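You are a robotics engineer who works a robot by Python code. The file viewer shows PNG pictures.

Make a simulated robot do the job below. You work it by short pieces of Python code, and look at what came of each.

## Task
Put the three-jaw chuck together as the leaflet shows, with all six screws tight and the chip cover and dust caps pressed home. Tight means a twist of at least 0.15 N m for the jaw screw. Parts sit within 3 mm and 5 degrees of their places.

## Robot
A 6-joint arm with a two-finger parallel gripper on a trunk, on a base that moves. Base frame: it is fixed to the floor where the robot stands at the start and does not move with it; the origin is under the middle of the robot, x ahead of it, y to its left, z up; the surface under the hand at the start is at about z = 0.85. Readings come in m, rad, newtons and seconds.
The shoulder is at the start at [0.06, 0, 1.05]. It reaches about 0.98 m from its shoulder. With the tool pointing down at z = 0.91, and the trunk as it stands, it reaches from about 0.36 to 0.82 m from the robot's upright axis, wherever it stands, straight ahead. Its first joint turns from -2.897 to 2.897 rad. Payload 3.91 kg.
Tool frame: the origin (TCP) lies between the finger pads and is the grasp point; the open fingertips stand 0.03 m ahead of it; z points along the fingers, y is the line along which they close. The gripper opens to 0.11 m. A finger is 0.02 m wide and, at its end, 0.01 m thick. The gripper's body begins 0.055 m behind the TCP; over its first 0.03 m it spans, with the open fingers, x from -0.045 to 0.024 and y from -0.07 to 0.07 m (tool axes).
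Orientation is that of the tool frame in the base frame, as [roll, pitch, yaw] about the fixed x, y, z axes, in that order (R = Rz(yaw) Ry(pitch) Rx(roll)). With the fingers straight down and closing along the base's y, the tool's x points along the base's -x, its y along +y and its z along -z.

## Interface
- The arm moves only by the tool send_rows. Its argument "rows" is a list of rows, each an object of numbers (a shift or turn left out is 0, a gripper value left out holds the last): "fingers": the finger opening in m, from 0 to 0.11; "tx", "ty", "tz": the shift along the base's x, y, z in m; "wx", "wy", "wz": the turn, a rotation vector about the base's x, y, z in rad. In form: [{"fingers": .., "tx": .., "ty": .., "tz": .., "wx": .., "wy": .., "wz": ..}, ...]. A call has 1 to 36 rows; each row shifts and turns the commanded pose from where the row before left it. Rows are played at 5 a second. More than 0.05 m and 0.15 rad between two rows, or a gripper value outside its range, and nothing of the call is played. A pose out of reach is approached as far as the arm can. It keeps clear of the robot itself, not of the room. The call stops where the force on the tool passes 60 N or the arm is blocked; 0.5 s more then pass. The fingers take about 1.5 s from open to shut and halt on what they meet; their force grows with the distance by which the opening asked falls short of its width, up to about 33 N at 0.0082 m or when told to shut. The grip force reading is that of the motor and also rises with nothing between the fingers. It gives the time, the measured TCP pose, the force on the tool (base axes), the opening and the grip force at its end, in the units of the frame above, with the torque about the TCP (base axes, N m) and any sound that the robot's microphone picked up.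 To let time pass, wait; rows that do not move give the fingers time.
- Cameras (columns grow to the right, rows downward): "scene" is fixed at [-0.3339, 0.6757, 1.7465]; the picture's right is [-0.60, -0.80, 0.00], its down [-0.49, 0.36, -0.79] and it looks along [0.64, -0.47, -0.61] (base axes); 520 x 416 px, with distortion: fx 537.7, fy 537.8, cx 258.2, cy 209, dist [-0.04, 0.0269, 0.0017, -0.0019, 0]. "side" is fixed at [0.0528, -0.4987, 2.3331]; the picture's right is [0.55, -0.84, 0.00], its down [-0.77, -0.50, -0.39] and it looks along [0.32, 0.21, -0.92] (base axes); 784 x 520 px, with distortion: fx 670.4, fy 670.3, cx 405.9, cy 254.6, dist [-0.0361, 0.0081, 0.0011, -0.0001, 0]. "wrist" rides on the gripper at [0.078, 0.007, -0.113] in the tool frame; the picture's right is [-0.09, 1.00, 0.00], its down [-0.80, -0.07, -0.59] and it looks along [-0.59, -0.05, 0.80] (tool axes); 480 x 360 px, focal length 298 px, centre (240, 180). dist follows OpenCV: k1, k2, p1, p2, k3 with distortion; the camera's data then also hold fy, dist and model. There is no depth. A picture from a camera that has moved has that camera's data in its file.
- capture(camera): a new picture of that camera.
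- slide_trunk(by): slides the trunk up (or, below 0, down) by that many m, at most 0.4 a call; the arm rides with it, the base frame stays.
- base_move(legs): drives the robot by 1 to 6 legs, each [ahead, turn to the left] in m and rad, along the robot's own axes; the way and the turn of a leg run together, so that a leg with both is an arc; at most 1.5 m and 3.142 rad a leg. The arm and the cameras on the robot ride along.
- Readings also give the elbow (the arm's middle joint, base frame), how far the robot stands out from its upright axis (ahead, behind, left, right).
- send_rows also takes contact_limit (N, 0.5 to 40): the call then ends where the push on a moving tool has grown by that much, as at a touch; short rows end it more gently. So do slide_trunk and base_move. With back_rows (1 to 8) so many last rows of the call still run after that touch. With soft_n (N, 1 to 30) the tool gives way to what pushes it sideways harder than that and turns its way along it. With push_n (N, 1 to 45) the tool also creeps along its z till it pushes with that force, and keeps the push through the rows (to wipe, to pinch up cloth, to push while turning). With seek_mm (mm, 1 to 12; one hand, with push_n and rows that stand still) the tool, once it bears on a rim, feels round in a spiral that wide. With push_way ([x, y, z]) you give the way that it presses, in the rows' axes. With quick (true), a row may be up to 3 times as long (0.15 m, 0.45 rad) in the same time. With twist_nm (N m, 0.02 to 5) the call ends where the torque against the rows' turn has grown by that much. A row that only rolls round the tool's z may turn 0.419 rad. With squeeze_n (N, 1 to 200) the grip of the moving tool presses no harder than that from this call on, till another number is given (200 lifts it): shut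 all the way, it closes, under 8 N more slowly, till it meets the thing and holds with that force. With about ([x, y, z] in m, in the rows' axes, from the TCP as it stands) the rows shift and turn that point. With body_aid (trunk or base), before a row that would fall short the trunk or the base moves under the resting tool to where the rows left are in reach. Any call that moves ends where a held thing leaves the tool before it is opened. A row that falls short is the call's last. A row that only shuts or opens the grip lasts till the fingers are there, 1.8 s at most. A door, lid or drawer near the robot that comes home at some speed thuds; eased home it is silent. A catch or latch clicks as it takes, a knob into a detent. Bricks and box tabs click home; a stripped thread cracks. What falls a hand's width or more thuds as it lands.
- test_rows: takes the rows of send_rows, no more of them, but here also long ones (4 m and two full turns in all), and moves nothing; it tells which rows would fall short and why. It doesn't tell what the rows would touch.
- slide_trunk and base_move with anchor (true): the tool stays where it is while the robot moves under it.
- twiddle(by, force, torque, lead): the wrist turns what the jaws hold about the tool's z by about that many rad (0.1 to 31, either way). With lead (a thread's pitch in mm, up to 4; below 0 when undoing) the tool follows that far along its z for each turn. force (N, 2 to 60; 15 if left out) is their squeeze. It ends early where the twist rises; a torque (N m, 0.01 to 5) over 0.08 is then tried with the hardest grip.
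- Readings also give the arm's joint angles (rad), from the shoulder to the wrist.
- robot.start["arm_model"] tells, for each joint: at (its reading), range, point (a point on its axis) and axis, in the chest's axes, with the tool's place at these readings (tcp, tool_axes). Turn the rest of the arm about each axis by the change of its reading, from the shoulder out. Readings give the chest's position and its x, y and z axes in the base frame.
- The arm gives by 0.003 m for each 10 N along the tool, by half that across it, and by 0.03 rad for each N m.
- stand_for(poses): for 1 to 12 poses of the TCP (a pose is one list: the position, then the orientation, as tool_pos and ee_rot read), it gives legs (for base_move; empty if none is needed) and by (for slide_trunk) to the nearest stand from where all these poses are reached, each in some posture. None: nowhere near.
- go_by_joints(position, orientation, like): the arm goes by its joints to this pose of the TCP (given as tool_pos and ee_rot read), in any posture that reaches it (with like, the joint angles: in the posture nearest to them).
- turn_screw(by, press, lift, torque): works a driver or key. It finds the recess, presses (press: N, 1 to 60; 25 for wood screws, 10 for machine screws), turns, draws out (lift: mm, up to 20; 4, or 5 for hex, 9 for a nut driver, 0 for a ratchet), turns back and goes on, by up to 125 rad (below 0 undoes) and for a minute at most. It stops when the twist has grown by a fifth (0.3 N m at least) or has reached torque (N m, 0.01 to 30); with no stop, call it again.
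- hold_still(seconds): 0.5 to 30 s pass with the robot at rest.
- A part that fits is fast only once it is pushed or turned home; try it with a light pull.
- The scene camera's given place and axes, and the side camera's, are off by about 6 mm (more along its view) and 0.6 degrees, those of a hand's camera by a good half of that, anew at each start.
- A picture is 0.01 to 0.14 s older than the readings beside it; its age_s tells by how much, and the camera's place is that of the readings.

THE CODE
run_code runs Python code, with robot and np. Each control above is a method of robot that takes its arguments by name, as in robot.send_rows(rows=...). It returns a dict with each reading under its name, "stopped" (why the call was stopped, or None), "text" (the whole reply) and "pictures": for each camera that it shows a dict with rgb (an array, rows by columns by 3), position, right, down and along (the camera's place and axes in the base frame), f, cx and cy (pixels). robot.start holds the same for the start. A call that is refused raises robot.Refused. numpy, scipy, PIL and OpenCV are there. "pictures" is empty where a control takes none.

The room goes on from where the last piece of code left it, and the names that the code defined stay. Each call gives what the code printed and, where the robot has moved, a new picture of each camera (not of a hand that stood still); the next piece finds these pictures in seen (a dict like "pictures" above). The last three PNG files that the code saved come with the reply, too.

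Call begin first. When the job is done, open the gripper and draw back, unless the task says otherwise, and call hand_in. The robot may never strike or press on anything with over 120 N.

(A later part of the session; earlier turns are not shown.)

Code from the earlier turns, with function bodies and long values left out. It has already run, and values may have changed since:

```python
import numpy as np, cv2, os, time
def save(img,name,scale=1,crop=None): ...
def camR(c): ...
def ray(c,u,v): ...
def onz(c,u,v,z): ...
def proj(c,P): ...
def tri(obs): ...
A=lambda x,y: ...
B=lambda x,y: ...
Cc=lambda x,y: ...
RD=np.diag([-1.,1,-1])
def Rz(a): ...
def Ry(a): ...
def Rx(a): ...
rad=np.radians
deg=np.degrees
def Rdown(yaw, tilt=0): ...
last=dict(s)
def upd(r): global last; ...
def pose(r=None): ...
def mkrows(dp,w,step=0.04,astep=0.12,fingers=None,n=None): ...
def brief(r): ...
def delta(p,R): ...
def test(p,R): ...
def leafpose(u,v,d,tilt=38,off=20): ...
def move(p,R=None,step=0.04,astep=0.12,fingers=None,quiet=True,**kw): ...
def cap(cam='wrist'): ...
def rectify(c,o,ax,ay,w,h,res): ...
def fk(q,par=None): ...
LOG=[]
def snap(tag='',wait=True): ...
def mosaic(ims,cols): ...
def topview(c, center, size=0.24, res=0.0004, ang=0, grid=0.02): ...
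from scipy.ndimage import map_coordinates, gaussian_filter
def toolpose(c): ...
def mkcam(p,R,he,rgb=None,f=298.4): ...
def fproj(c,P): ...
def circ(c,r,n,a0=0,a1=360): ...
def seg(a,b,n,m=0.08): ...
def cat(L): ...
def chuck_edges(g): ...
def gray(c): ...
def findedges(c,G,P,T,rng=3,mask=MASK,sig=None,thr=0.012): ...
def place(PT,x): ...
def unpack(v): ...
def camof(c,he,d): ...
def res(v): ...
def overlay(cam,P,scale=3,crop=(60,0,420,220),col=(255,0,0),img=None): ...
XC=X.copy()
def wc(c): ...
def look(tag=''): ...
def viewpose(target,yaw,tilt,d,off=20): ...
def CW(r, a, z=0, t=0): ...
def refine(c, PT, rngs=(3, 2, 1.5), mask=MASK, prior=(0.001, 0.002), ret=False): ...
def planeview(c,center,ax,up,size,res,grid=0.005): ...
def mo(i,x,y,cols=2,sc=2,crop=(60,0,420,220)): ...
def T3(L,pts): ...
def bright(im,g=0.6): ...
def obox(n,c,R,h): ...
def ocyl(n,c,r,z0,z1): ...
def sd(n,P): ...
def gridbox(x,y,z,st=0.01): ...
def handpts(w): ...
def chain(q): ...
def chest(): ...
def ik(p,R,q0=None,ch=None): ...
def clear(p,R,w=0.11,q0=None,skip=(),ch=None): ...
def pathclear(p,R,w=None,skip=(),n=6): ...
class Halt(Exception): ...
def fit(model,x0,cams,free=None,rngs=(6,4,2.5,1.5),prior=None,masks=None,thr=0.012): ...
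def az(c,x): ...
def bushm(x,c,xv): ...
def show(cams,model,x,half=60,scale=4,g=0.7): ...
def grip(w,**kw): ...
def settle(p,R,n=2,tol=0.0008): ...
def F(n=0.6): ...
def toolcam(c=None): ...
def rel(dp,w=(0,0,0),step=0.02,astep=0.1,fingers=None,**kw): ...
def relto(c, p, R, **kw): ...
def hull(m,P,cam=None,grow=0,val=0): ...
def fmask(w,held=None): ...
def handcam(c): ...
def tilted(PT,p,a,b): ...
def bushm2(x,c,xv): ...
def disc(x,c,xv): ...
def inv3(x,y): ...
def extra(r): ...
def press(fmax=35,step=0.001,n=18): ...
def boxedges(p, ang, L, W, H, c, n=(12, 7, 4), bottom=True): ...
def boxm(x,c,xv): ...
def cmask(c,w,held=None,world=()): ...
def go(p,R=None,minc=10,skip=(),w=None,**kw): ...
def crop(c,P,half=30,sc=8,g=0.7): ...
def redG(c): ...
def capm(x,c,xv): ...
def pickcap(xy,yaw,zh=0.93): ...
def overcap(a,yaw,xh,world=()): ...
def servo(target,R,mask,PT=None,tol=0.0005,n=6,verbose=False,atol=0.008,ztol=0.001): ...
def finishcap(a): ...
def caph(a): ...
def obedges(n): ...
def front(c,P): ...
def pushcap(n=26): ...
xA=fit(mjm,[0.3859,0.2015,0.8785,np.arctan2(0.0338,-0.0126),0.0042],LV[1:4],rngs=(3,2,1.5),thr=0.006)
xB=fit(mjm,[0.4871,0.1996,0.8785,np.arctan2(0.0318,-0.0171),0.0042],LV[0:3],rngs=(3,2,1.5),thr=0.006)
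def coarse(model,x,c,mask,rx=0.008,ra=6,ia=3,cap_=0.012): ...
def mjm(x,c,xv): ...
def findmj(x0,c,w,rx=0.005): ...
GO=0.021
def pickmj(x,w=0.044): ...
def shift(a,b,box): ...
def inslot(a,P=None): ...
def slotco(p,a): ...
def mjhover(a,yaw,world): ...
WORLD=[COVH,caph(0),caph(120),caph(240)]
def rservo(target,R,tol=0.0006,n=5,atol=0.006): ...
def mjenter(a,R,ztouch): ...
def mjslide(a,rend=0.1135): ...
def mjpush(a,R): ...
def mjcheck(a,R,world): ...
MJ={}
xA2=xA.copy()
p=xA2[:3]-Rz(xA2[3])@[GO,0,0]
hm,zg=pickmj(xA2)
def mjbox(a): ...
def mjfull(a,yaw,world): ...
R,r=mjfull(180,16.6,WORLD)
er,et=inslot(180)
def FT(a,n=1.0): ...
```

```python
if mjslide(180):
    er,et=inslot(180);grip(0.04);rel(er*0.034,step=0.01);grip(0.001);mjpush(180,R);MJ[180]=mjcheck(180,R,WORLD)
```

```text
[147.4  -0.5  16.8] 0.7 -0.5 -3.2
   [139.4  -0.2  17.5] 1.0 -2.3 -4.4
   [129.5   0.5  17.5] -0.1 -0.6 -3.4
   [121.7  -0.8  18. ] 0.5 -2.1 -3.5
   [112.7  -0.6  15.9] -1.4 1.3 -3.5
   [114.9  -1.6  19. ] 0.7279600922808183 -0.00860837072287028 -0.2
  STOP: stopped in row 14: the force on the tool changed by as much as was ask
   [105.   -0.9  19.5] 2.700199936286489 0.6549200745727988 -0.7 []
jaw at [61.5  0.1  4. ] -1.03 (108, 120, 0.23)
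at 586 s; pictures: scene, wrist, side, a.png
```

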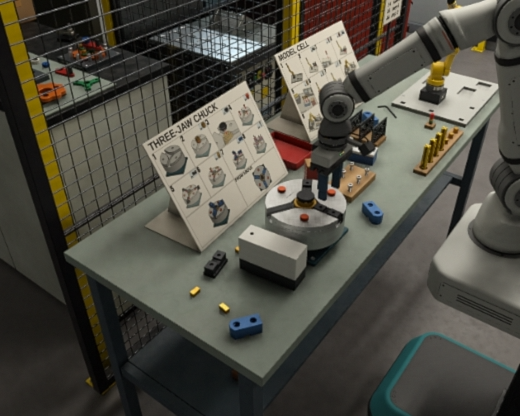

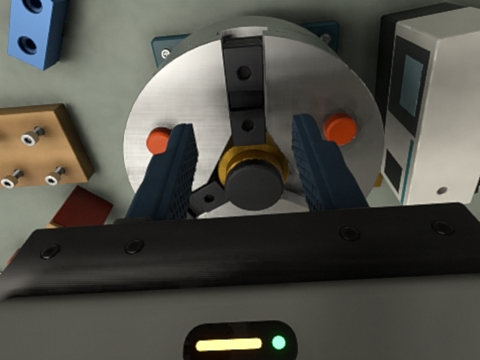

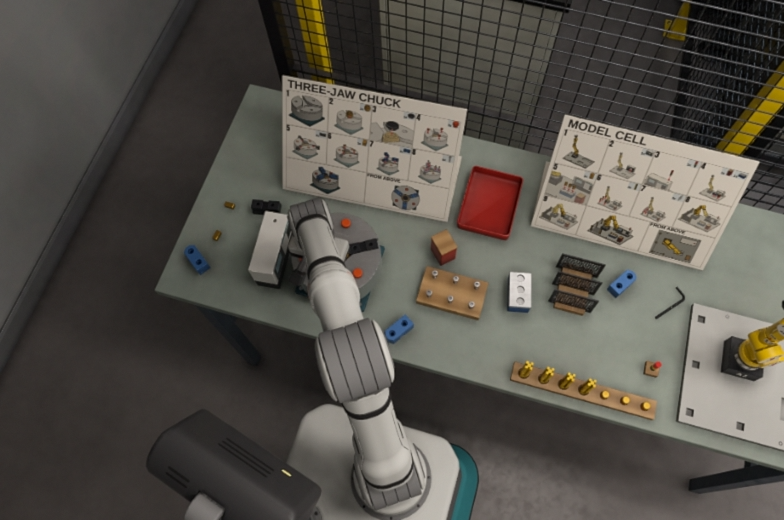

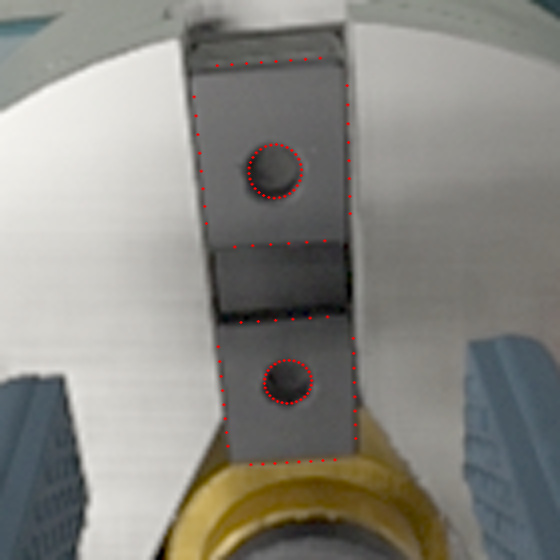

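```python
go([0.42,0.0,1.08],Rdown(20),fingers=0.11)
BV=[]
for yaw in (112.8,-67.2):
    if yaw<0: go([0.405,0.1,1.07],Rdown(20))
    go([0.405,0.1,1.07],Rdown(yaw));BV.append(look('box'))
def topbox(x,c,xv):
    out,M,_=boxedges(x[:3],x[3],*x[4:7],c,n=(24,10));P,T=cat(out+[circ([x[7],x[8],0],0.0045,16)]);return P@M.T+x[:3],T@M.T
x0=np.array([0.3966,0.102,0.947,rad(22.8),0.145,0.056,0.097,0.052,0.0])
xbox=fit(topbox,x0,BV,free=[0,1,2,3,4,5,7,8],rngs=(8,6,4,2,1.5),prior=np.array([.01,.01,.003,.05,.01,.003,1,.01,.003]));print(xbox*1000,deg(xbox[3]),fit.info)
save(np.hstack([overlay(c,topbox(xbox,c,xbox)[0],2) for c in BV]),'a.png')
M=Rz(xbox[3]);print([np.round(slotco(xbox[:3]+M@[a*xbox[4]/2,b*xbox[5]/2,0],60)*1000,1) for a,b in ((1,-1),(1,1),(-1,-1))])
```

```text
[393.7113  99.731  949.4125 397.7873 150.1482  56.0694  97.      54.8624   0.1979] 22.79153148526456 (167, 168, 0.17)
[array([150.6,  14.4, -11.1]), array([195.9,  47.5, -11.1]), array([ 62. , 135.6, -11.1])]
at 597 s; pictures: scene, wrist, side, a.png
```

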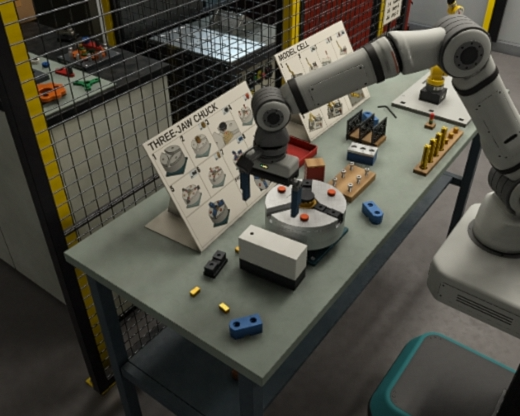

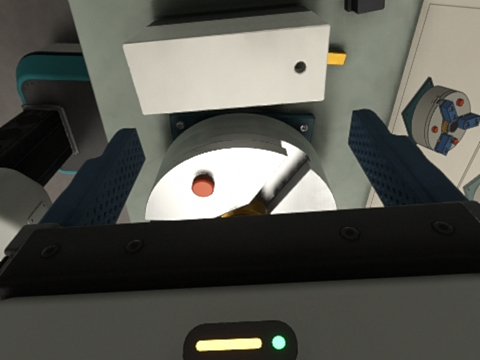

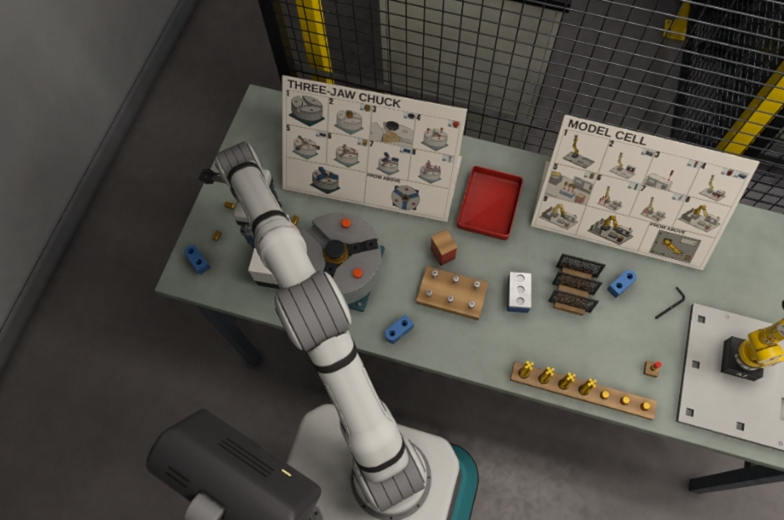

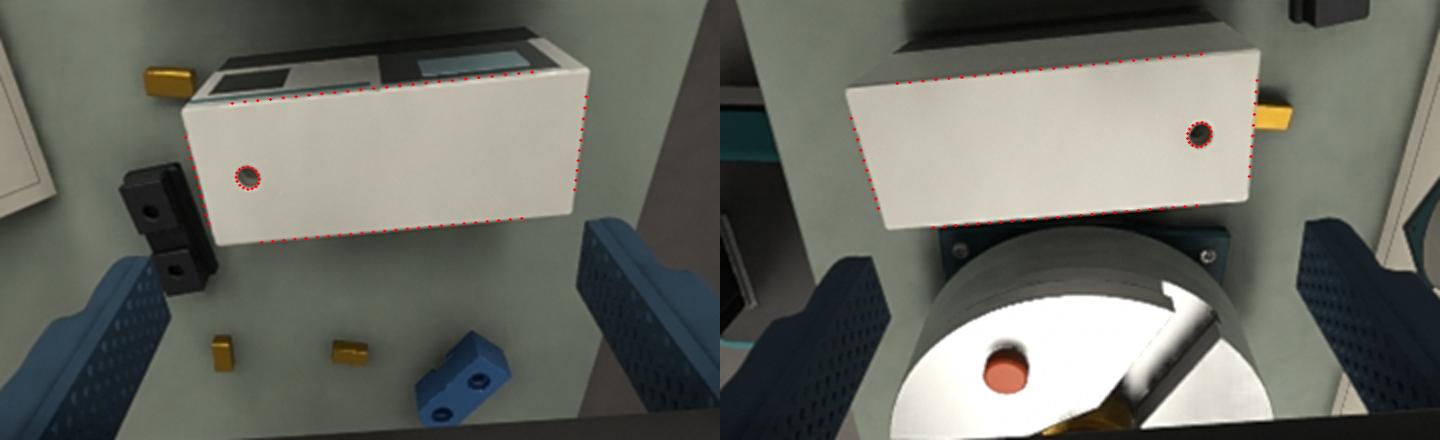

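```python
BOX0=xbox.copy()
def setbox(x): obox('box',[x[0],x[1],0.9],Rz(x[3]),[0.075,0.028,0.0495])
setbox(xbox)
def movebox(x,d):
    R=Rdown(deg(x[3]));go([x[0],x[1],1.04],R,fingers=0.069);grip(0.069)
    print(clear([x[0],x[1],0.962],R,0.069,skip=('box',)))
    go([x[0],x[1],0.995],R,step=0.015);c=look()
    r=relto(c,[x[0],x[1],0.962],R,step=0.006,contact_limit=4);assert not r['stopped']
    r=grip(0,squeeze_n=25);F();brief(last)
    rel([0,0,0.008],step=0.003);print(F())
    r=rel([d[0],d[1],0],step=0.006,contact_limit=5);assert not r['stopped']
    r=rel([0,0,-0.012],step=0.001,contact_limit=4);print(F(),pose()[0])
    grip(0.069);r=rel([0,0,0.06],step=0.01)
dsh=-Rz(xbox[3])@[0.035,0,0]
movebox(xbox,dsh)
xbox=xbox.copy();xbox[:3]+=dsh;setbox(xbox)
```

```text
([(4, 'chuck', 'finger'), (32, 'cap120', 'finger'), (48, 'cap120', 'hand')], array([-0.79,  0.6 ,  0.  ,  1.61, -0.  ,  0.93,  0.68]), 0.0, 0.96)
t 605.6 p [0.3948 0.1011 0.9614] rot [ 3.138  0.001 -2.742] F [-0.3, -0.4, 0.7] T [-0.06, 0.08, -0.09] w 0.056 g 22.8 stop: None
(array([-0.3, -0.1, -4.4]), array([ 0.  , -0.01,  0.  ]))
  STOP: stopped in row 10: the force on the tool changed by as much as was ask
(array([-1.5, -0.5, -5. ]), array([-0.05,  0.03, -0.02])) [0.3624 0.0855 0.9626]
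at 615 s; pictures: scene, wrist, side
```

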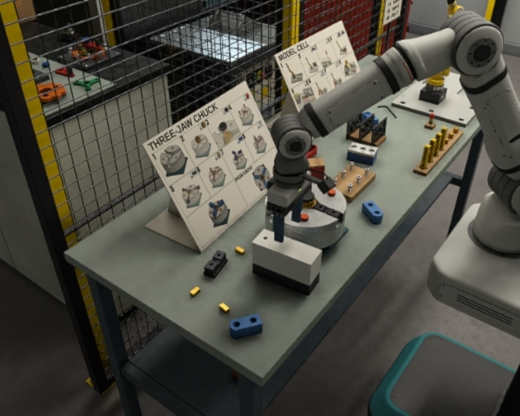

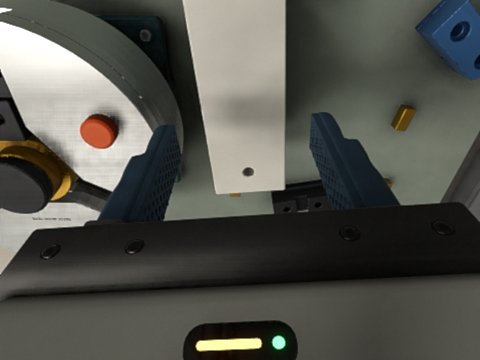

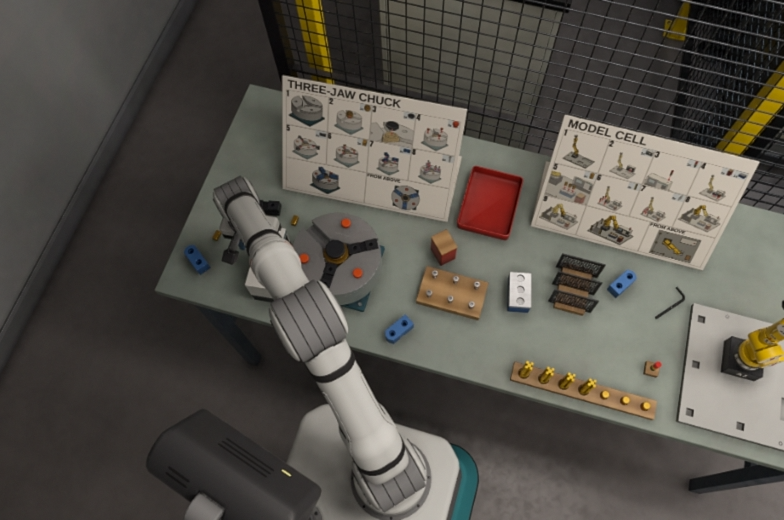

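```python
xB2=xB.copy();xB2[3]-=np.pi;xB2[4]=0.0041
p=xB2[:3]-Rz(xB2[3])@[GO,0,0]
go([0.40,0.14,1.05],Rdown(-20),fingers=0.044);go([p[0],p[1],1.0],Rdown(deg(xB2[3])))
o=clear([p[0],p[1],0.8915],Rdown(deg(xB2[3])),0.044);print(o);assert o[0][0][0]>8
hm,zg=pickmj(xB2)
def mjenter(a,R,ztouch):
    er,et=inslot(a)
    rel([0,0,0.004],step=0.004);c=look()
    relto(c,CW(0.162,a,ztouch+0.003),R,step=0.01)
    c=look();r=relto(c,CW(0.162,a,ztouch-0.0235),R,step=0.006,contact_limit=3);assert not r['stopped']
    c=rservo(CW(0.159,a,ztouch-0.0235),R)
    r=rel(-er*0.014,step=0.001,contact_limit=4);FT(a)
    return r
go([0.475,0.2,1.04],step=0.03);go([0.48,0.1,1.06],Rdown(-90))
R,r=mjfull(60,-103.4,WORLD)
if not r['stopped']:
    if mjslide(60):
        er,et=inslot(60);grip(0.036);rel(er*0.034,step=0.01);grip(0.001);mjpush(60,R);MJ[60]=mjcheck(60,R,WORLD)
```

```text
([(11, 'table', 'finger'), (18, 'box', 'hand'), (34, 'leaf1', 'hand')], array([-0.77,  1.06,  0.  ,  0.92, -0.  ,  1.15,  2.13]), 0.0, 0.85)
mj [0.4888 0.1997] -61.69163255988516 (109, 140, 0.28)
t 623.8 p [0.4771 0.2168 0.8914] rot [-3.139 -0.003  2.062] F [-0.4, -1.1, 0.4] T [0.02, 0.0, 0.06] w 0.0237 g 33.1 stop: None
on table [ 22.4177  -0.3823 -14.9349  -0.4233   4.1      0.    ] (66, 140, 0.23) 0.8921464361336197
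(array([ 0.1,  0.2, -4.5]), array([ 0.08,  0.02, -0.02]))
held [ 22.6572  -0.3909 -15.293    0.2648   4.1     -0.1978] (66, 140, 0.22)
 servo 1 [-0.47 -0.3   0.38] [ 0.08 -0.19 -0.26] corr [ 0.6 -0.5  0.7] 78 0.11
  STOP: stopped in row 14: the force on the tool changed by as much as was ask
touch [-0.5 -0.3 -4.5] [144.8882   1.9389  42.0157] expected 41.64643613361968
 rservo 5 [-0.7 -0.3  0.4] [-0.03 -0.25 -0.09]
  pos [145.7   0.4  17.2] F [-0.6  1.  -5.6] T [-0.   -0.08  0.  ]
   [145.7   0.4  17.2] 0.1 0.2 -5.8
   [136.2  -0.1  17.1] -0.2 1.2 -4.0
   [126.1   0.9  17.8] 1.4 2.3 -6.1
   [117.9   0.3  16.9] -0.5 -0.0 -2.7
   [112.2   0.   17.3] -0.4 0.5 -1.6
   [112.6   0.8  18.5] 0.38914737995046306 0.09254359339084443 0.0
  STOP: stopped in row 14: the force on the tool changed by as much as was ask
   [104.5  -1.8  19.8] 3.7431719062248208 0.6845904472377905 1.0 []
jaw at [61.2 -0.3  4. ] 0.75 (87, 120, 0.45)
at 679 s; pictures: scene, wrist, side, a.png
```

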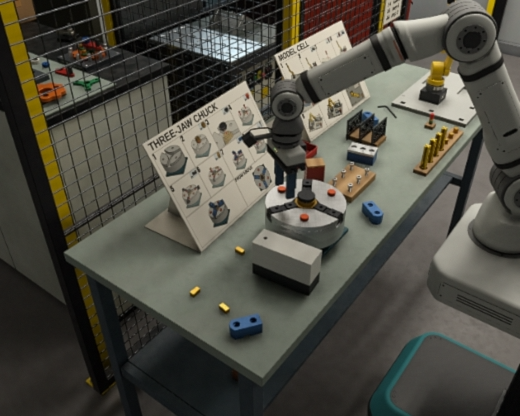

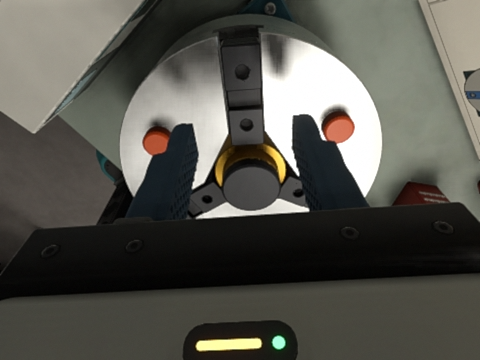

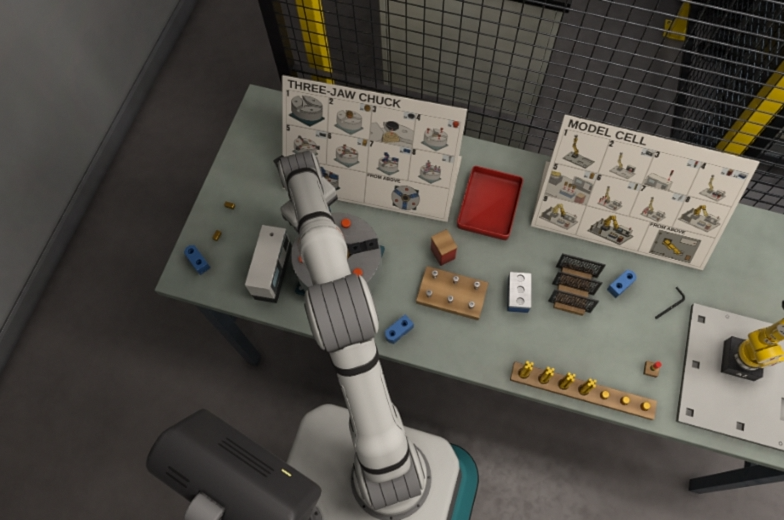

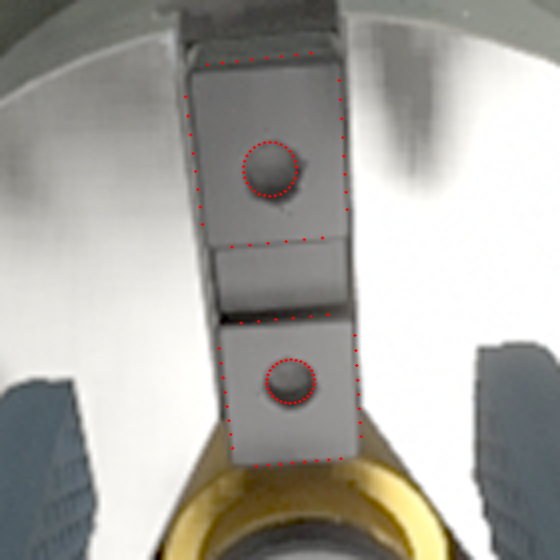

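```python
OUT=cat([circ([0,0,0],0.0999,60,120*k-51,120*k+51) for k in range(3)]);OUTW=place(OUT,XC)
def mjtop(x,c=None,xv=None):
    P,T=mjm(x,c,xv);k=P[:,2]>x[2]-0.005;return P[k],T[k]
def survey(yaws=(-103.4,16.6,136.6),w=0.11,z=1.075,world=WORLD):
    L=[]
    for yaw in yaws:
        go([XC[0],XC[1],z],Rdown(yaw),fingers=w,astep=0.14);grip(w);c=look('survey');m=cmask(c,w,None,world);c=refine(c,OUTW,mask=m);c['m']=m;L.append(c);print(np.round(c['d']*1000,1),c['n'],round(c['rms'],2))
    return L
SV=survey()
for a in (60,180,300):
    x=fit(mjtop,[*CW(0.0615,a,0.004),XC[3]+rad(a),0.0041],SV,rngs=(2,1.5,1.2),masks=[c['m'] for c in SV],thr=0.005);MJ[a]=x
    print(a,np.round(slotco(x[:3],a)*1000,2),round(deg(x[3]-XC[3])-a,2),x[4],fit.info)
save(overlay(SV[1],np.vstack([mjtop(MJ[a])[0] for a in MJ]+[OUTW[0]]),3,(100,0,400,200)),'a.png')
```

```text
[-0.8 -0.6 -0.  -0.3  0.3  0. ] 109 0.11
[-0.1 -0.   0.4  0.4  0.3  0. ] 108 0.13
[-0.6 -0.6  0.1 -0.2  0.3 -0. ] 112 0.16
60 [60.5  -0.13  3.83] 0.33 0.00463321655368326 (155, 360, 0.23)
180 [61.86  0.66  1.88] -0.13 0.004146534898143782 (222, 360, 0.15)
300 [62.28 -0.34  2.29] 0.14 0.004410184496781582 (213, 360, 0.15)
at 689 s; pictures: scene, wrist, side, a.png
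```

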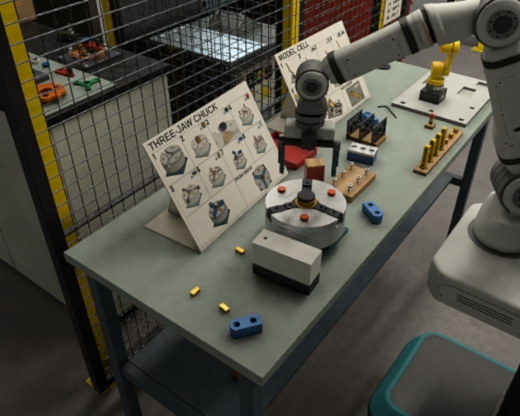

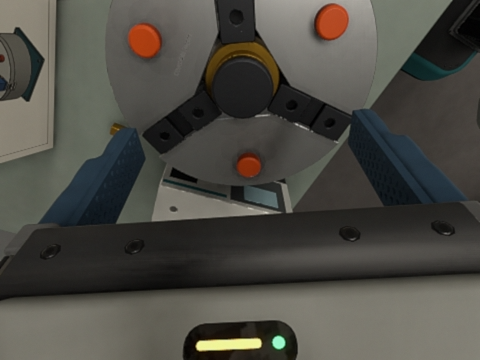

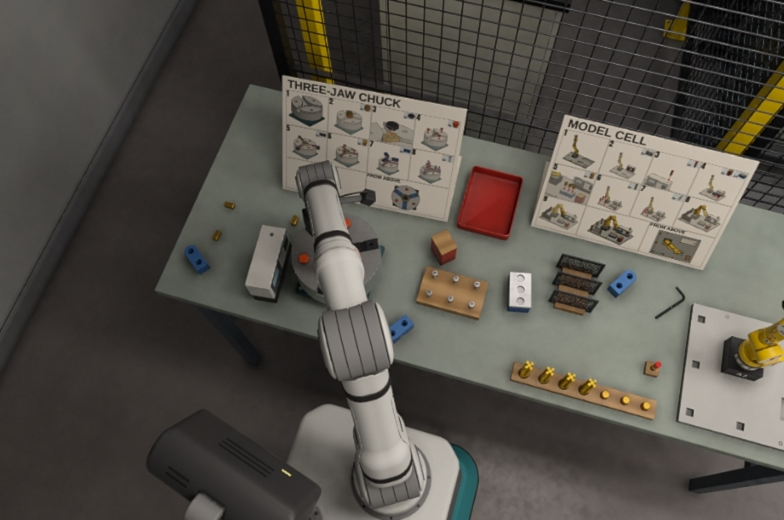

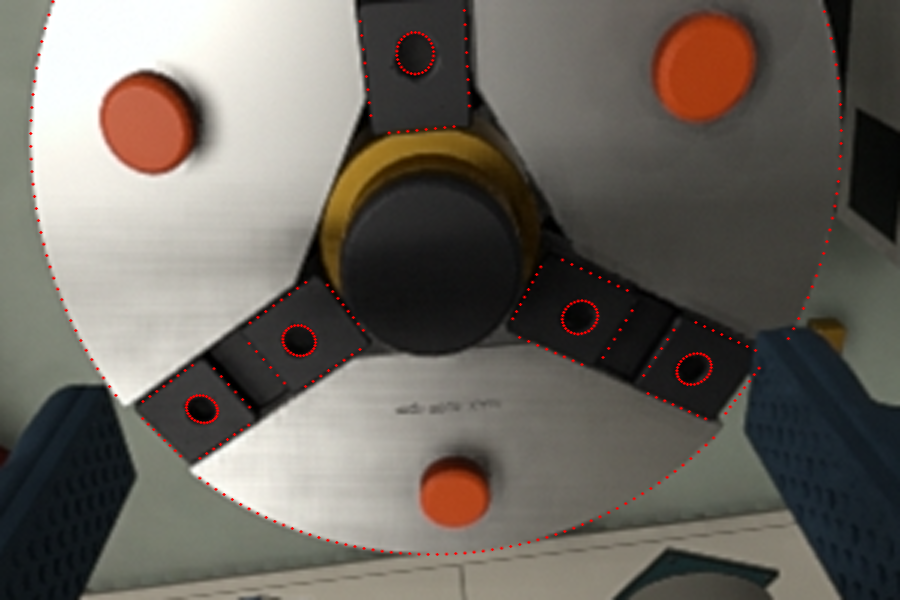

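```python
for a in (60,180,300):
    x=fit(mjtop,[*CW(0.0615,a,0.003),XC[3]+rad(a),0.0042],SV,free=[0,1,3],rngs=(2,1.5,1.2),masks=[c['m'] for c in SV],thr=0.005);MJ[a]=x
    print(a,np.round(slotco(x[:3],a)*1000,2),round(deg(x[3]-XC[3])-a,2),fit.info)
def yelG(c):
    k=dict(c);f=c['rgb'].astype(np.float32)+6;a=np.clip((f[...,0]-f[...,2])/(f[...,0]+f[...,2])/0.5,0,1)*0.3
    k['G']=gaussian_filter(np.dstack([a,a,a]),(0.4,0.4,0));return k
KP=[0.023,0.011,0.011]
def keysil(x,c,xv):
    # silhouette edges only
    p=x[:3];L,W,H=x[4:7];M=Rz(x[3]);cl=Rz(xv[3]).T@(c['position']-xv[:3]);out=[]
    for sg in (1,-1):
        z=-H if sg*cl[1]>xv[5]/2 else -0.0003;out.append(seg([-L/2,sg*W/2,z],[L/2,sg*W/2,z],14,.14))
        z=-H if sg*cl[0]>xv[4]/2 else -0.0003;out.append(seg([sg*L/2,-W/2,z],[sg*L/2,W/2,z],7,.2))
    P,T=cat(out);return P@M.T+p,T@M.T
def findkey(c,xy,ang,w):
    k=yelG(c);m=(k['G'][...,0]>0.17)&(fmask(w)>0);u0=fproj(c,np.array([[xy[0],xy[1],0.856]]))[0]
    n,lab,st,cen=cv2.connectedComponentsWithStats(m.astype(np.uint8));j=min((i for i in range(1,n) if 200<st[i,4]<2500),key=lambda i:np.linalg.norm(cen[i]-u0))
    p=onz(c,*cen[j],0.8555);assert np.linalg.norm(p[:2]-xy)<0.015
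    x=coarse(keysil,[p[0],p[1],0.861,ang,*KP],k,fmask(w),0.0016,10,cap_=0.05)
    x=fit(keysil,x,[k],free=[0,1,3],rngs=(2,1.5),masks=[fmask(w)]);print('key',x[:2],deg(x[3]),fit.info);return x,k
kk=[onz(BV[0],*mo(0,x,y),0.861) for x,y in [(148,87),(194,88),(223,342),(223,371),(334,355),(367,357)]]
K0=[((kk[i]+kk[i+1])/2,deg(np.arctan2(*(kk[i+1]-kk[i])[1::-1]))) for i in (0,2,4)];print(K0)
for yaw in (110,-70): print(clear([0.4973,0.1221,0.885],Rdown(yaw),0.036))
```

```text
60 [59.79 -0.02  3.  ] 0.35 (184, 360, 0.33)
180 [61.29  0.56  3.  ] -0.41 (229, 360, 0.29)
300 [62.06 -0.23  3.  ] 0.2 (212, 360, 0.25)
[(array([0.4956, 0.1225, 0.861 ]), np.float64(-163.92242847603785)), (array([0.4428, 0.282 , 0.861 ]), np.float64(99.49340989212004)), (array([0.3614, 0.2563, 0.861 ]), np.float64(-167.20273934131092))]
([(-6, 'box', 'hand'), (4, 'table', 'finger'), (16, 'chuck', 'hand')], array([-0.67,  0.87,  0.  ,  1.33, -0.  ,  0.93, -0.96]), 0.0, 1.07)
([(-6, 'box', 'hand'), (3, 'chuck', 'hand'), (4, 'table', 'finger')], array([-0.67,  0.87,  0.  ,  1.33, -0.  ,  0.93, -4.11]), 0.0, -1.1)
at 689 s; pictures: none, as the robot has not moved
```

```python
for yaw in (20,28,35,42): print(yaw,clear([0.4973,0.1221,0.885],Rdown(yaw),0.03))
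go([0.47,0.02,1.07],Rdown(80),fingers=0.032);go([0.4973,0.1221,1.03],Rdown(33));go([0.4973,0.1221,0.93],Rdown(33),step=0.02)
c=look('key2');x,k=findkey(c,[0.4973,0.1221],rad(19),0.032);save(show([k],keysil,x,30,6),'a.png')
o=clear([x[0],x[1],0.885],Rdown(33),0.032,skip=('table',));print(o);assert o[0][0][0]>10
r=relto(c,[x[0],x[1],0.885],Rdown(33),step=0.008,contact_limit=4);assert not r['stopped']
r=grip(0,squeeze_n=12);F();brief(last);assert 0.008<last['gripper_width']<0.014
rel([0,0,0.015],step=0.005);go([0.475,0.2,0.90],Rdown(16.6),step=0.015)
rel([0,0,-0.011],step=0.004);r=rel([0,0,-0.008],step=0.001,contact_limit=3);brief(r);grip(0.04);rel([0,0,0.045])
```

```text
20 ([(4, 'table', 'finger'), (5, 'chuck', 'hand'), (30, 'box', 'hand')], array([-0.67,  0.87,  0.  ,  1.33, -0.  ,  0.93,  0.61]), 0.0, 1.07)
28 ([(4, 'table', 'finger'), (10, 'chuck', 'hand'), (30, 'box', 'hand')], array([-0.67,  0.87,  0.  ,  1.33, -0.  ,  0.93,  0.47]), 0.0, 1.07)
35 ([(4, 'table', 'finger'), (12, 'chuck', 'hand'), (27, 'box', 'hand')], array([-0.67,  0.87,  0.  ,  1.33, -0.  ,  0.93,  0.35]), 0.0, 1.07)
42 ([(4, 'table', 'finger'), (17, 'chuck', 'hand'), (21, 'box', 'hand')], array([-0.67,  0.87,  0.  ,  1.33, -0.  ,  0.93,  0.22]), 0.0, 1.07)
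key [0.4993 0.1223] 15.012756204187328 (28, 42, 0.15)
([(12, 'chuck', 'hand'), (30, 'box', 'hand'), (34, 'chuck', 'arm')], array([-0.67,  0.88,  0.  ,  1.33, -0.  ,  0.94,  0.38]), 0.0, 1.07)
t 700.4 p [0.4983 0.1212 0.8841] rot [ 3.139  0.002 -2.563] F [0.2, -0.2, 0.2] T [-0.01, -0.01, -0.04] w 0.0113 g 12.5 stop: None
  STOP: stopped in row 8: the force on the tool changed by as much as was aske
t 705.9 p [0.4755 0.1998 0.8847] rot [-3.137  0.    -2.849] F [0.0, -0.3, 1.0] T [-0.03, -0.05, 0.0] w 0.0113 g 13.1 stop: stopped in row 8: the force on the tool changed by as much as was asked; the commanded pose now lies on the row's line, as far along as the tool got
at 708 s; pictures: scene, wrist, side, a.png
```

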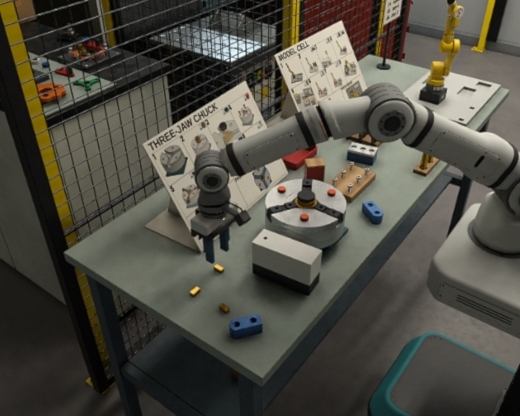

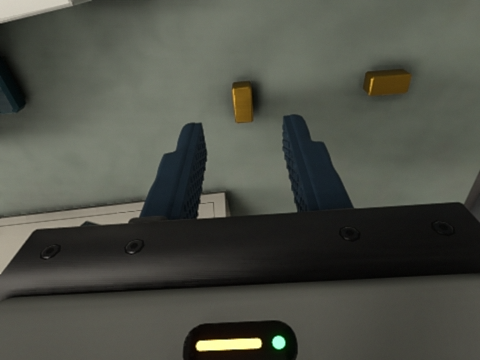

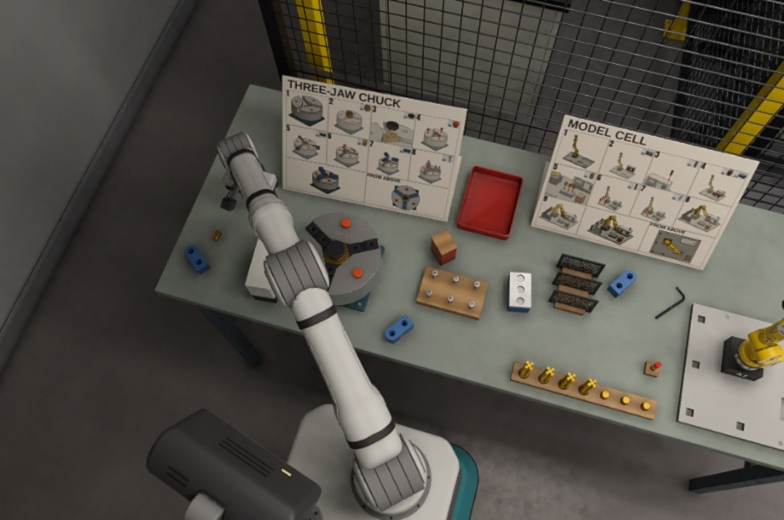

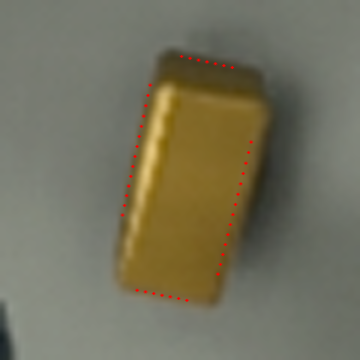

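```python
KP=[0.0236,0.0114,0.0105]
def findkey2(c,xy,ang,w):
    x,k=findkey(c,xy,ang,w)
    x=fit(boxm,[x[0],x[1],0.8617,x[3],*KP],[c],free=[0,1,3],rngs=(2.5,2,1.5),masks=[fmask(w)]);print('   ',x[:2],deg(x[3]),fit.info);return x
def pickkey(xy,yaw):
    R=Rdown(yaw);go([*pose()[0][:2],max(pose()[0][2],0.99)]);go([xy[0],xy[1],0.99],R,fingers=0.036);go([xy[0],xy[1],0.925],R,step=0.02)
    c=look('key');x=findkey2(c,xy,rad(yaw+90),0.036);R=Rdown(deg(x[3])-90)
    o=clear([x[0],x[1],0.885],R,0.036,skip=('table',));assert o[0][0][0]>8,o
    r=relto(c,[x[0],x[1],0.8852],R,step=0.008,contact_limit=4);assert not r['stopped']
    r=grip(0,squeeze_n=15);c=look();zg=c['tp'][2];print('w',last['gripper_width'],'zg',zg);assert 0.021<last['gripper_width']<0.025
    rel([0,0,0.05],step=0.015);h=handcam(look('key held'))
    xh=fit(boxm,[0,0,0.8617-zg,rad(90),*KP],[h],free=[0,2,3],rngs=(3,2,1.5),masks=[fmask(.023)],prior=np.array([.003,.001,.0005,.02,1,1,1]));print('held',xh[:3]*1000,deg(xh[3]),fit.info)
    save(show([h],boxm,xh,35,5),'a.png');return xh,zg
def jawworld(a): return cat([OUTW,mjtop(MJ[a])])
def overkey(a,yaw,xh,zg):
    R=Rdown(yaw+deg(MJ[a][3]-XC[3])-a);tgt=np.array([*MJ[a][:2],XC[2]+0.003+(zg-0.85)+0.003])-R@RD@[xh[0],0,0]
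    go([*pose()[0][:2],1.05]);go([tgt[0],tgt[1],1.05],R,astep=0.13);go(tgt,R,step=0.015,minc=5)
    held=gridbox((-0.007,0.007),(-.012,.012),(0.022,0.036),1)-[xh[0],0,0]
    c=look();mk=cmask(c,0.023,held,WORLD);c=servo(tgt,R,mk,jawworld(a),tol=0.0005)
    save(overlay(c,jawworld(a)[0],3,(90,0,390,200)),'b.png');return c,tgt,mk,R
xh,zg=pickkey([0.4755,0.1998],106.6)
c,tgt,mk,R=overkey(300,136.6,xh,zg)
```

```text
key [0.4744 0.2   ] 196.1588809122552 (42, 42, 0.15)
    [0.4746 0.1994] 197.05129624842377 (48, 48, 0.12)
w 0.0233 zg 0.8863626568205625
held [ -0.1861   0.     -24.2546] 90.49411817611572 (34, 48, 0.13)
 servo 2 [-0.15  0.11  0.1 ] [-0.06  0.02  0.15] corr [-0.5 -1.  -0.1] 144 0.15
at 727 s; pictures: scene, wrist, side, a.png, b.png
```

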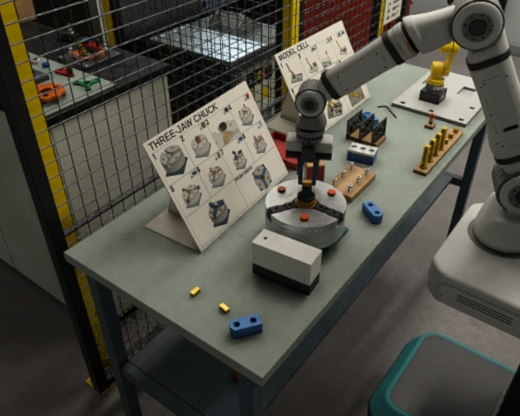

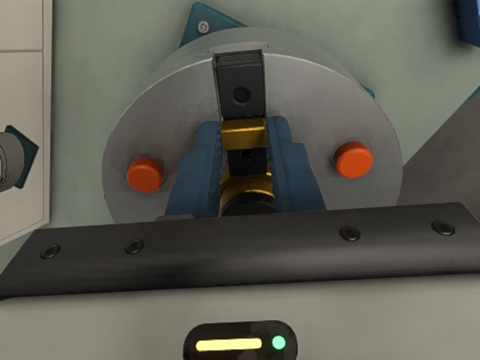

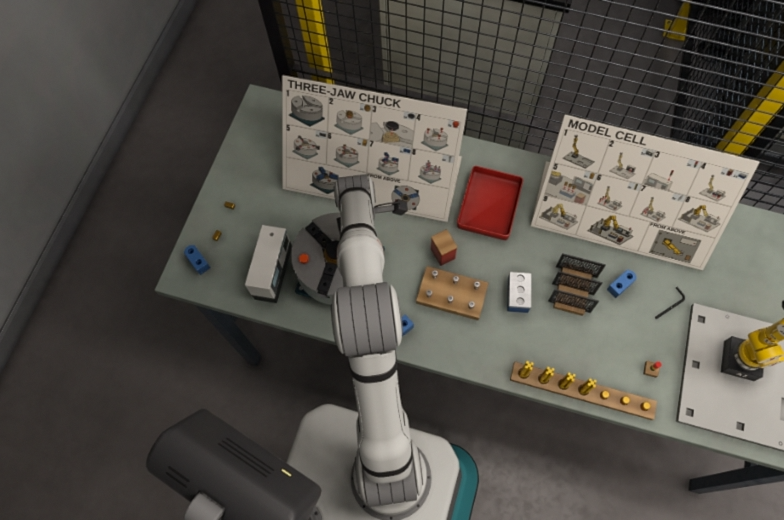

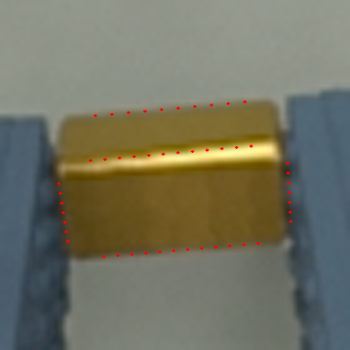

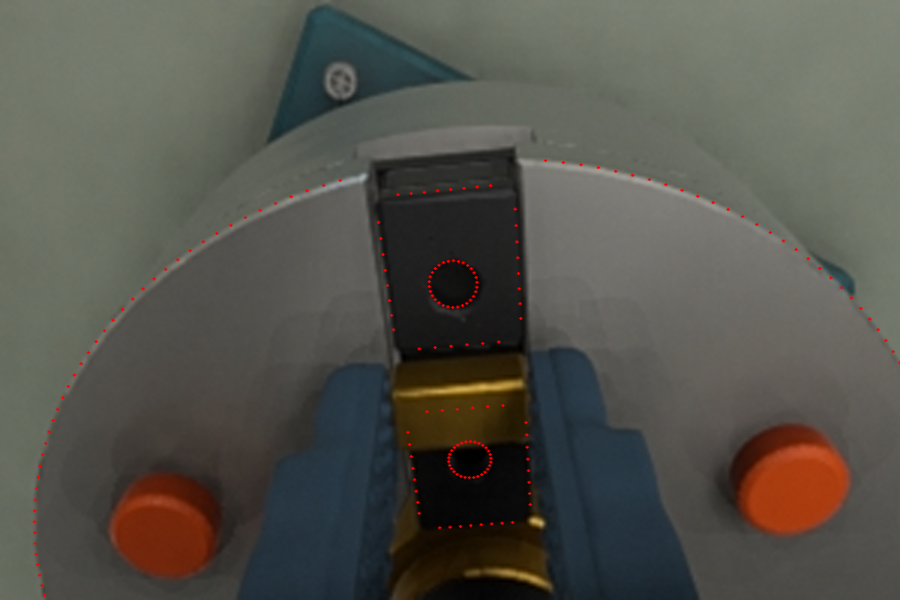

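```python
def setkey(a,tgt,mk,R):
    r=rel([0,0,-0.016],step=0.001,contact_limit=4);f=F();c=refine(look(),jawworld(a),mask=mk);d=(c['tp']-tgt)*1000;print(' down',d,f[0])
    if d[2]>-7.5: return False
    grip(0.034);rel([0,0,0.04],step=0.01);c=look();c=refine(c,jawworld(a),mask=cmask(c,0.034,None,WORLD))
    x=fit(boxm,[*MJ[a][:2],XC[2]+0.0075,MJ[a][3]+np.pi/2,0.0236,0.0114,0.004],[c],free=[0,1,3],rngs=(2.5,2,1.5),masks=[fmask(.034)]);print(' key',np.round(slotco(x[:3],a)*1000,1),np.round(slotco(MJ[a][:3],a)*1000,1),deg(x[3]-MJ[a][3])-90,fit.info)
    return crop(c,x[:3],45,4,0.55)
o1=setkey(300,tgt,mk,R)
if o1 is not False:
    xh,zg=pickkey([0.3614,0.2563],103)
    c,tgt,mk,R=overkey(180,16.6,xh,zg)
    o2=setkey(180,tgt,mk,R)
    save(np.hstack([o1,o2]) if o2 is not False else o1,'a.png');os.remove('b.png')
```

```text
STOP: stopped in row 13: the force on the tool changed by as much as was ask
 down [-0.2046  0.263  -9.2579] [ 0.4 -0.4  1.2]
 key [61.2  0.1  7.5] [62.1 -0.2  3. ] 0.5073466243400446 (38, 48, 0.23)
crop 198 61
key [0.3625 0.2588] 188.88367590118523 (42, 42, 0.14)
    [0.3626 0.2582] 188.99921961245838 (48, 48, 0.09)
w 0.023 zg 0.8864703904886996
held [  0.0796   0.     -24.138 ] 90.45689112024411 (34, 48, 0.2)
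 servo 6 [-0.19  0.47  0.15] [-0.18  0.08 -0.14] corr [-0.4 -0.2 -0.4] 135 0.24
  STOP: stopped in row 13: the force on the tool changed by as much as was ask
 down [ 0.1772  0.4369 -9.986 ] [0.2 1.2 1.4]
 key [61.   0.7  7.5] [61.3  0.6  3. ] 1.4751624219050683 (38, 48, 0.23)
crop 198 61
at 762 s; pictures: scene, wrist, side, a.png
```

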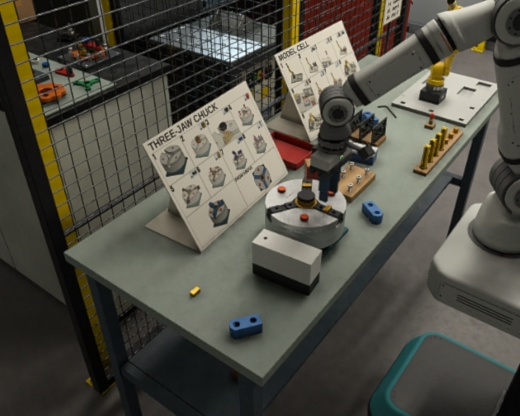

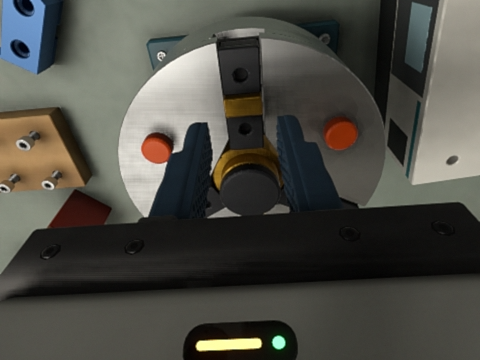

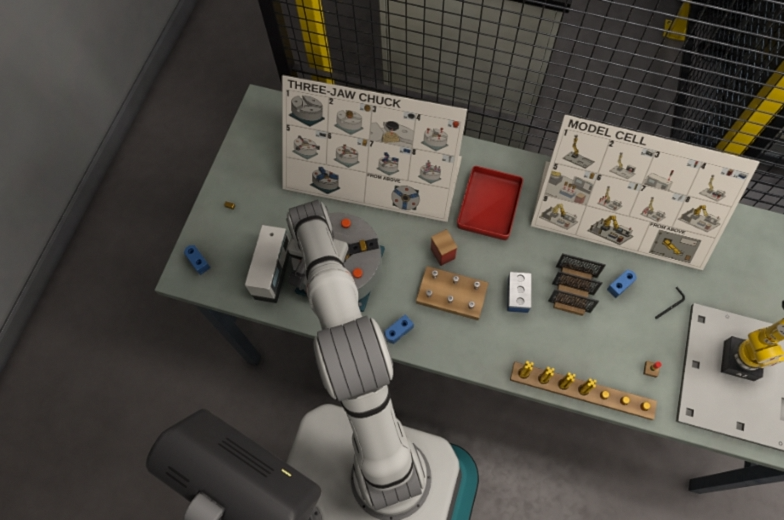

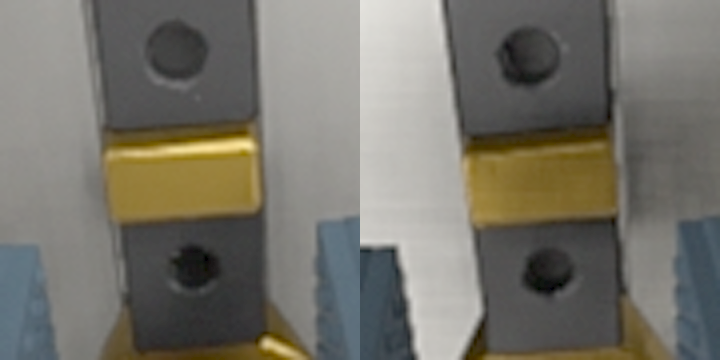

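```python
for z in (0.99,0.95,0.885): print(clear([0.4437,0.2838,z],Rdown(16.9),0.036))
go([0.42,0.1,1.04],Rdown(16.6));go([0.43,0.22,1.0],Rdown(16.6))
xh,zg=pickkey([0.4437,0.2838],16.9)
go([0.44,0.22,1.0]);go([0.46,0.1,1.05],Rdown(-50));go(CW(0.085,60,0.075),Rdown(-103.4))
def remj(a,w,held=None):
    c=look();m=cmask(c,w,held,WORLD);c=refine(c,OUTW,mask=m)
    x=fit(mjtop,MJ[a],[c],free=[0,1,3],rngs=(3,2,1.5,1.2),masks=[m],thr=0.005);print('jaw',np.round(slotco(x[:3],a)*1000,2),round(deg(x[3]-XC[3])-a,2),fit.info);return x
MJ[60]=remj(60,0.023,gridbox((-0.007,0.007),(-.012,.012),(0.022,0.036),1))
c,tgt,mk,R=overkey(60,-103.4,xh,zg)
o3=setkey(60,tgt,mk,R)
if o3 is not False: save(o3,'a.png');os.remove('b.png')
```

```text
([(109, 'table', 'finger'), (114, 'box', 'finger'), (115, 'chuck', 'arm')], array([-0.85,  1.29,  0.  ,  0.2 , -0.  ,  1.65,  0.84]), 0.0033, 0.16)
([(69, 'table', 'finger'), (91, 'box', 'hand'), (107, 'box', 'finger')], array([-0.85,  1.27,  0.  ,  0.35, -0.  ,  1.52,  0.84]), 0.0, 0.32)
([(4, 'table', 'finger'), (70, 'box', 'hand'), (81, 'leaf1', 'hand')], array([-0.85,  1.28,  0.  ,  0.49, -0.  ,  1.37,  0.84]), 0.0, 0.46)
Traceback (most recent call last):
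  File "code79", line 4, in <module>
    xh,zg=pickkey([0.4437,0.2838],16.9)
          ~~~~~~~^^^^^^^^^^^^^^^^^^^^^^
  File "code77", line 7, in pickkey
    R=Rdown(yaw);go([*pose()[0][:2],max(pose()[0][2],0.99)]);go([xy[0],xy[1],0.99],R,fingers=0.036);go([xy[0],xy[1],0.925],R,step=0.02)
                                                             ~~^^^^^^^^^^^^^^^^^^^^^^^^^^^^^^^^^^^^
  File "code45", line 6, in go
    if (worst[0]<minc and worst[0]<now) or e>0.002 or l<0.015: raise Halt(f'not clear {worst} {e} {l} to {p}')
                                                               ^^^^^^^^^^^^^^^^^^^^^^^^^^^^^^^^^^^^^^^^^^^^^^^
Halt: not clear (65, 'box', 'finger') 0.0033 0.16 to [0.4437, 0.2838, 0.99]
at 766 s; pictures: scene, wrist, side
```

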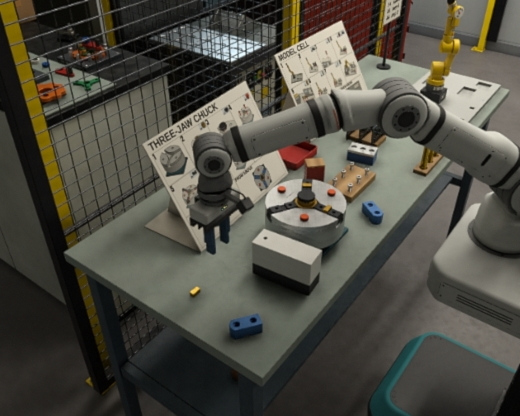

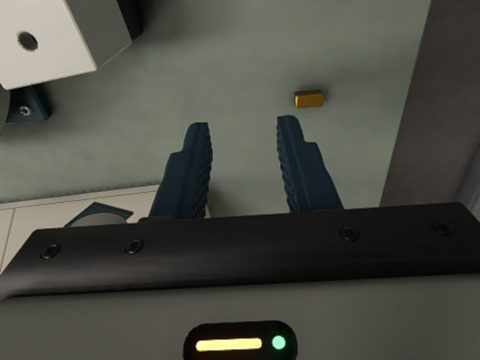

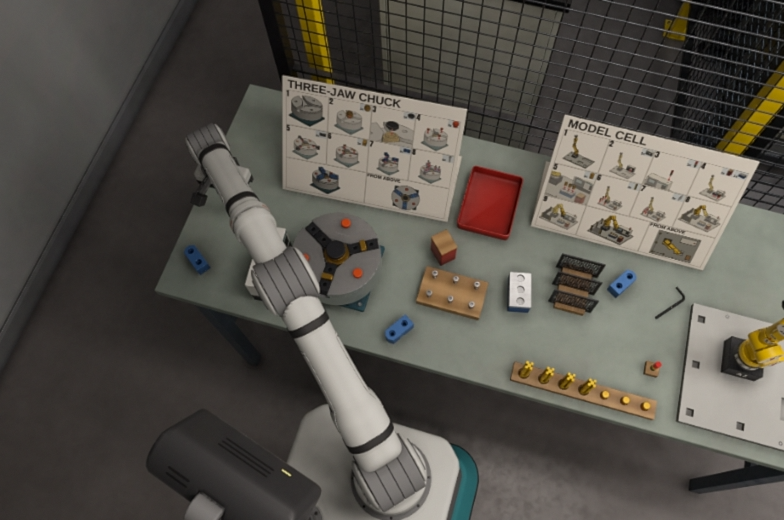

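```python
r=upd(robot.slide_trunk(by=0.06));print(r['chest position'],r['tool_pos'])
def pickkey(xy,yaw):
    R=Rdown(yaw);go([xy[0],xy[1],0.925],R,step=0.015,fingers=0.036)
    c=look('key');x=findkey2(c,xy,rad(yaw+90),0.036);R=Rdown(deg(x[3])-90)
    o=clear([x[0],x[1],0.885],R,0.036,skip=('table',));assert o[0][0][0]>8,o
    r=relto(c,[x[0],x[1],0.8852],R,step=0.008,contact_limit=4);assert not r['stopped']
    r=grip(0,squeeze_n=15);c=look();zg=c['tp'][2];print('w',last['gripper_width'],'zg',zg);assert 0.021<last['gripper_width']<0.025
    rel([0,0,0.04],step=0.015);h=handcam(look('key held'))
    xh=fit(boxm,[0,0,0.8617-zg,rad(90),*KP],[h],free=[0,2,3],rngs=(3,2,1.5),masks=[fmask(.023)],prior=np.array([.003,.001,.0005,.02,1,1,1]));print('held',xh[:3]*1000,deg(xh[3]),fit.info)
    return xh,zg
go([0.435,0.25,0.96],Rdown(16.9),step=0.02)
xh,zg=pickkey([0.4437,0.2838],16.9)
go([0.44,0.22,1.0],step=0.02);go([0.46,0.1,1.05],Rdown(-50));go(CW(0.085,60,0.075),Rdown(-103.4))
def remj(a,w,held=None):
    c=look();m=cmask(c,w,held,WORLD);c=refine(c,OUTW,mask=m)
    x=fit(mjtop,MJ[a],[c],free=[0,1,3],rngs=(3,2,1.5,1.2),masks=[m],thr=0.005);print('jaw',np.round(slotco(x[:3],a)*1000,2),round(deg(x[3]-XC[3])-a,2),fit.info);return x
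MJ[60]=remj(60,0.023,gridbox((-0.007,0.007),(-.012,.012),(0.022,0.036),1))
c,tgt,mk,R=overkey(60,-103.4,xh,zg)
o3=setkey(60,tgt,mk,R)
if o3 is not False: save(o3,'a.png');os.remove('b.png')
```

```text
[0.0653, -0.4276, 1.1081] [0.4325, 0.2221, 1.0581]
key [0.4443 0.2836] 106.15218623015718 (39, 42, 0.12)
    [0.4439 0.2832] 107.3585816132331 (45, 48, 0.15)
w 0.0231 zg 0.885938879877429
held [  0.7507   0.     -23.6567] 89.82291432735009 (33, 48, 0.27)
jaw [60.17 -0.85  3.  ] -0.74 (53, 120, 0.17)
 servo 5 [ 0.08 -0.16  0.69] [ 0.02 -0.04 -0.02] corr [ 0.9  0.5 -0.5] 138 0.23
  STOP: stopped in row 12: the force on the tool changed by as much as was ask
 down [ 0.2512  0.3743 -9.2439] [-1.8  1.5  0.8]
 key [59.7 -0.9  7.5] [60.2 -0.9  3. ] -1.5095110327435322 (39, 48, 0.18)
crop 198 65
at 797 s; pictures: scene, wrist, side, a.png
```

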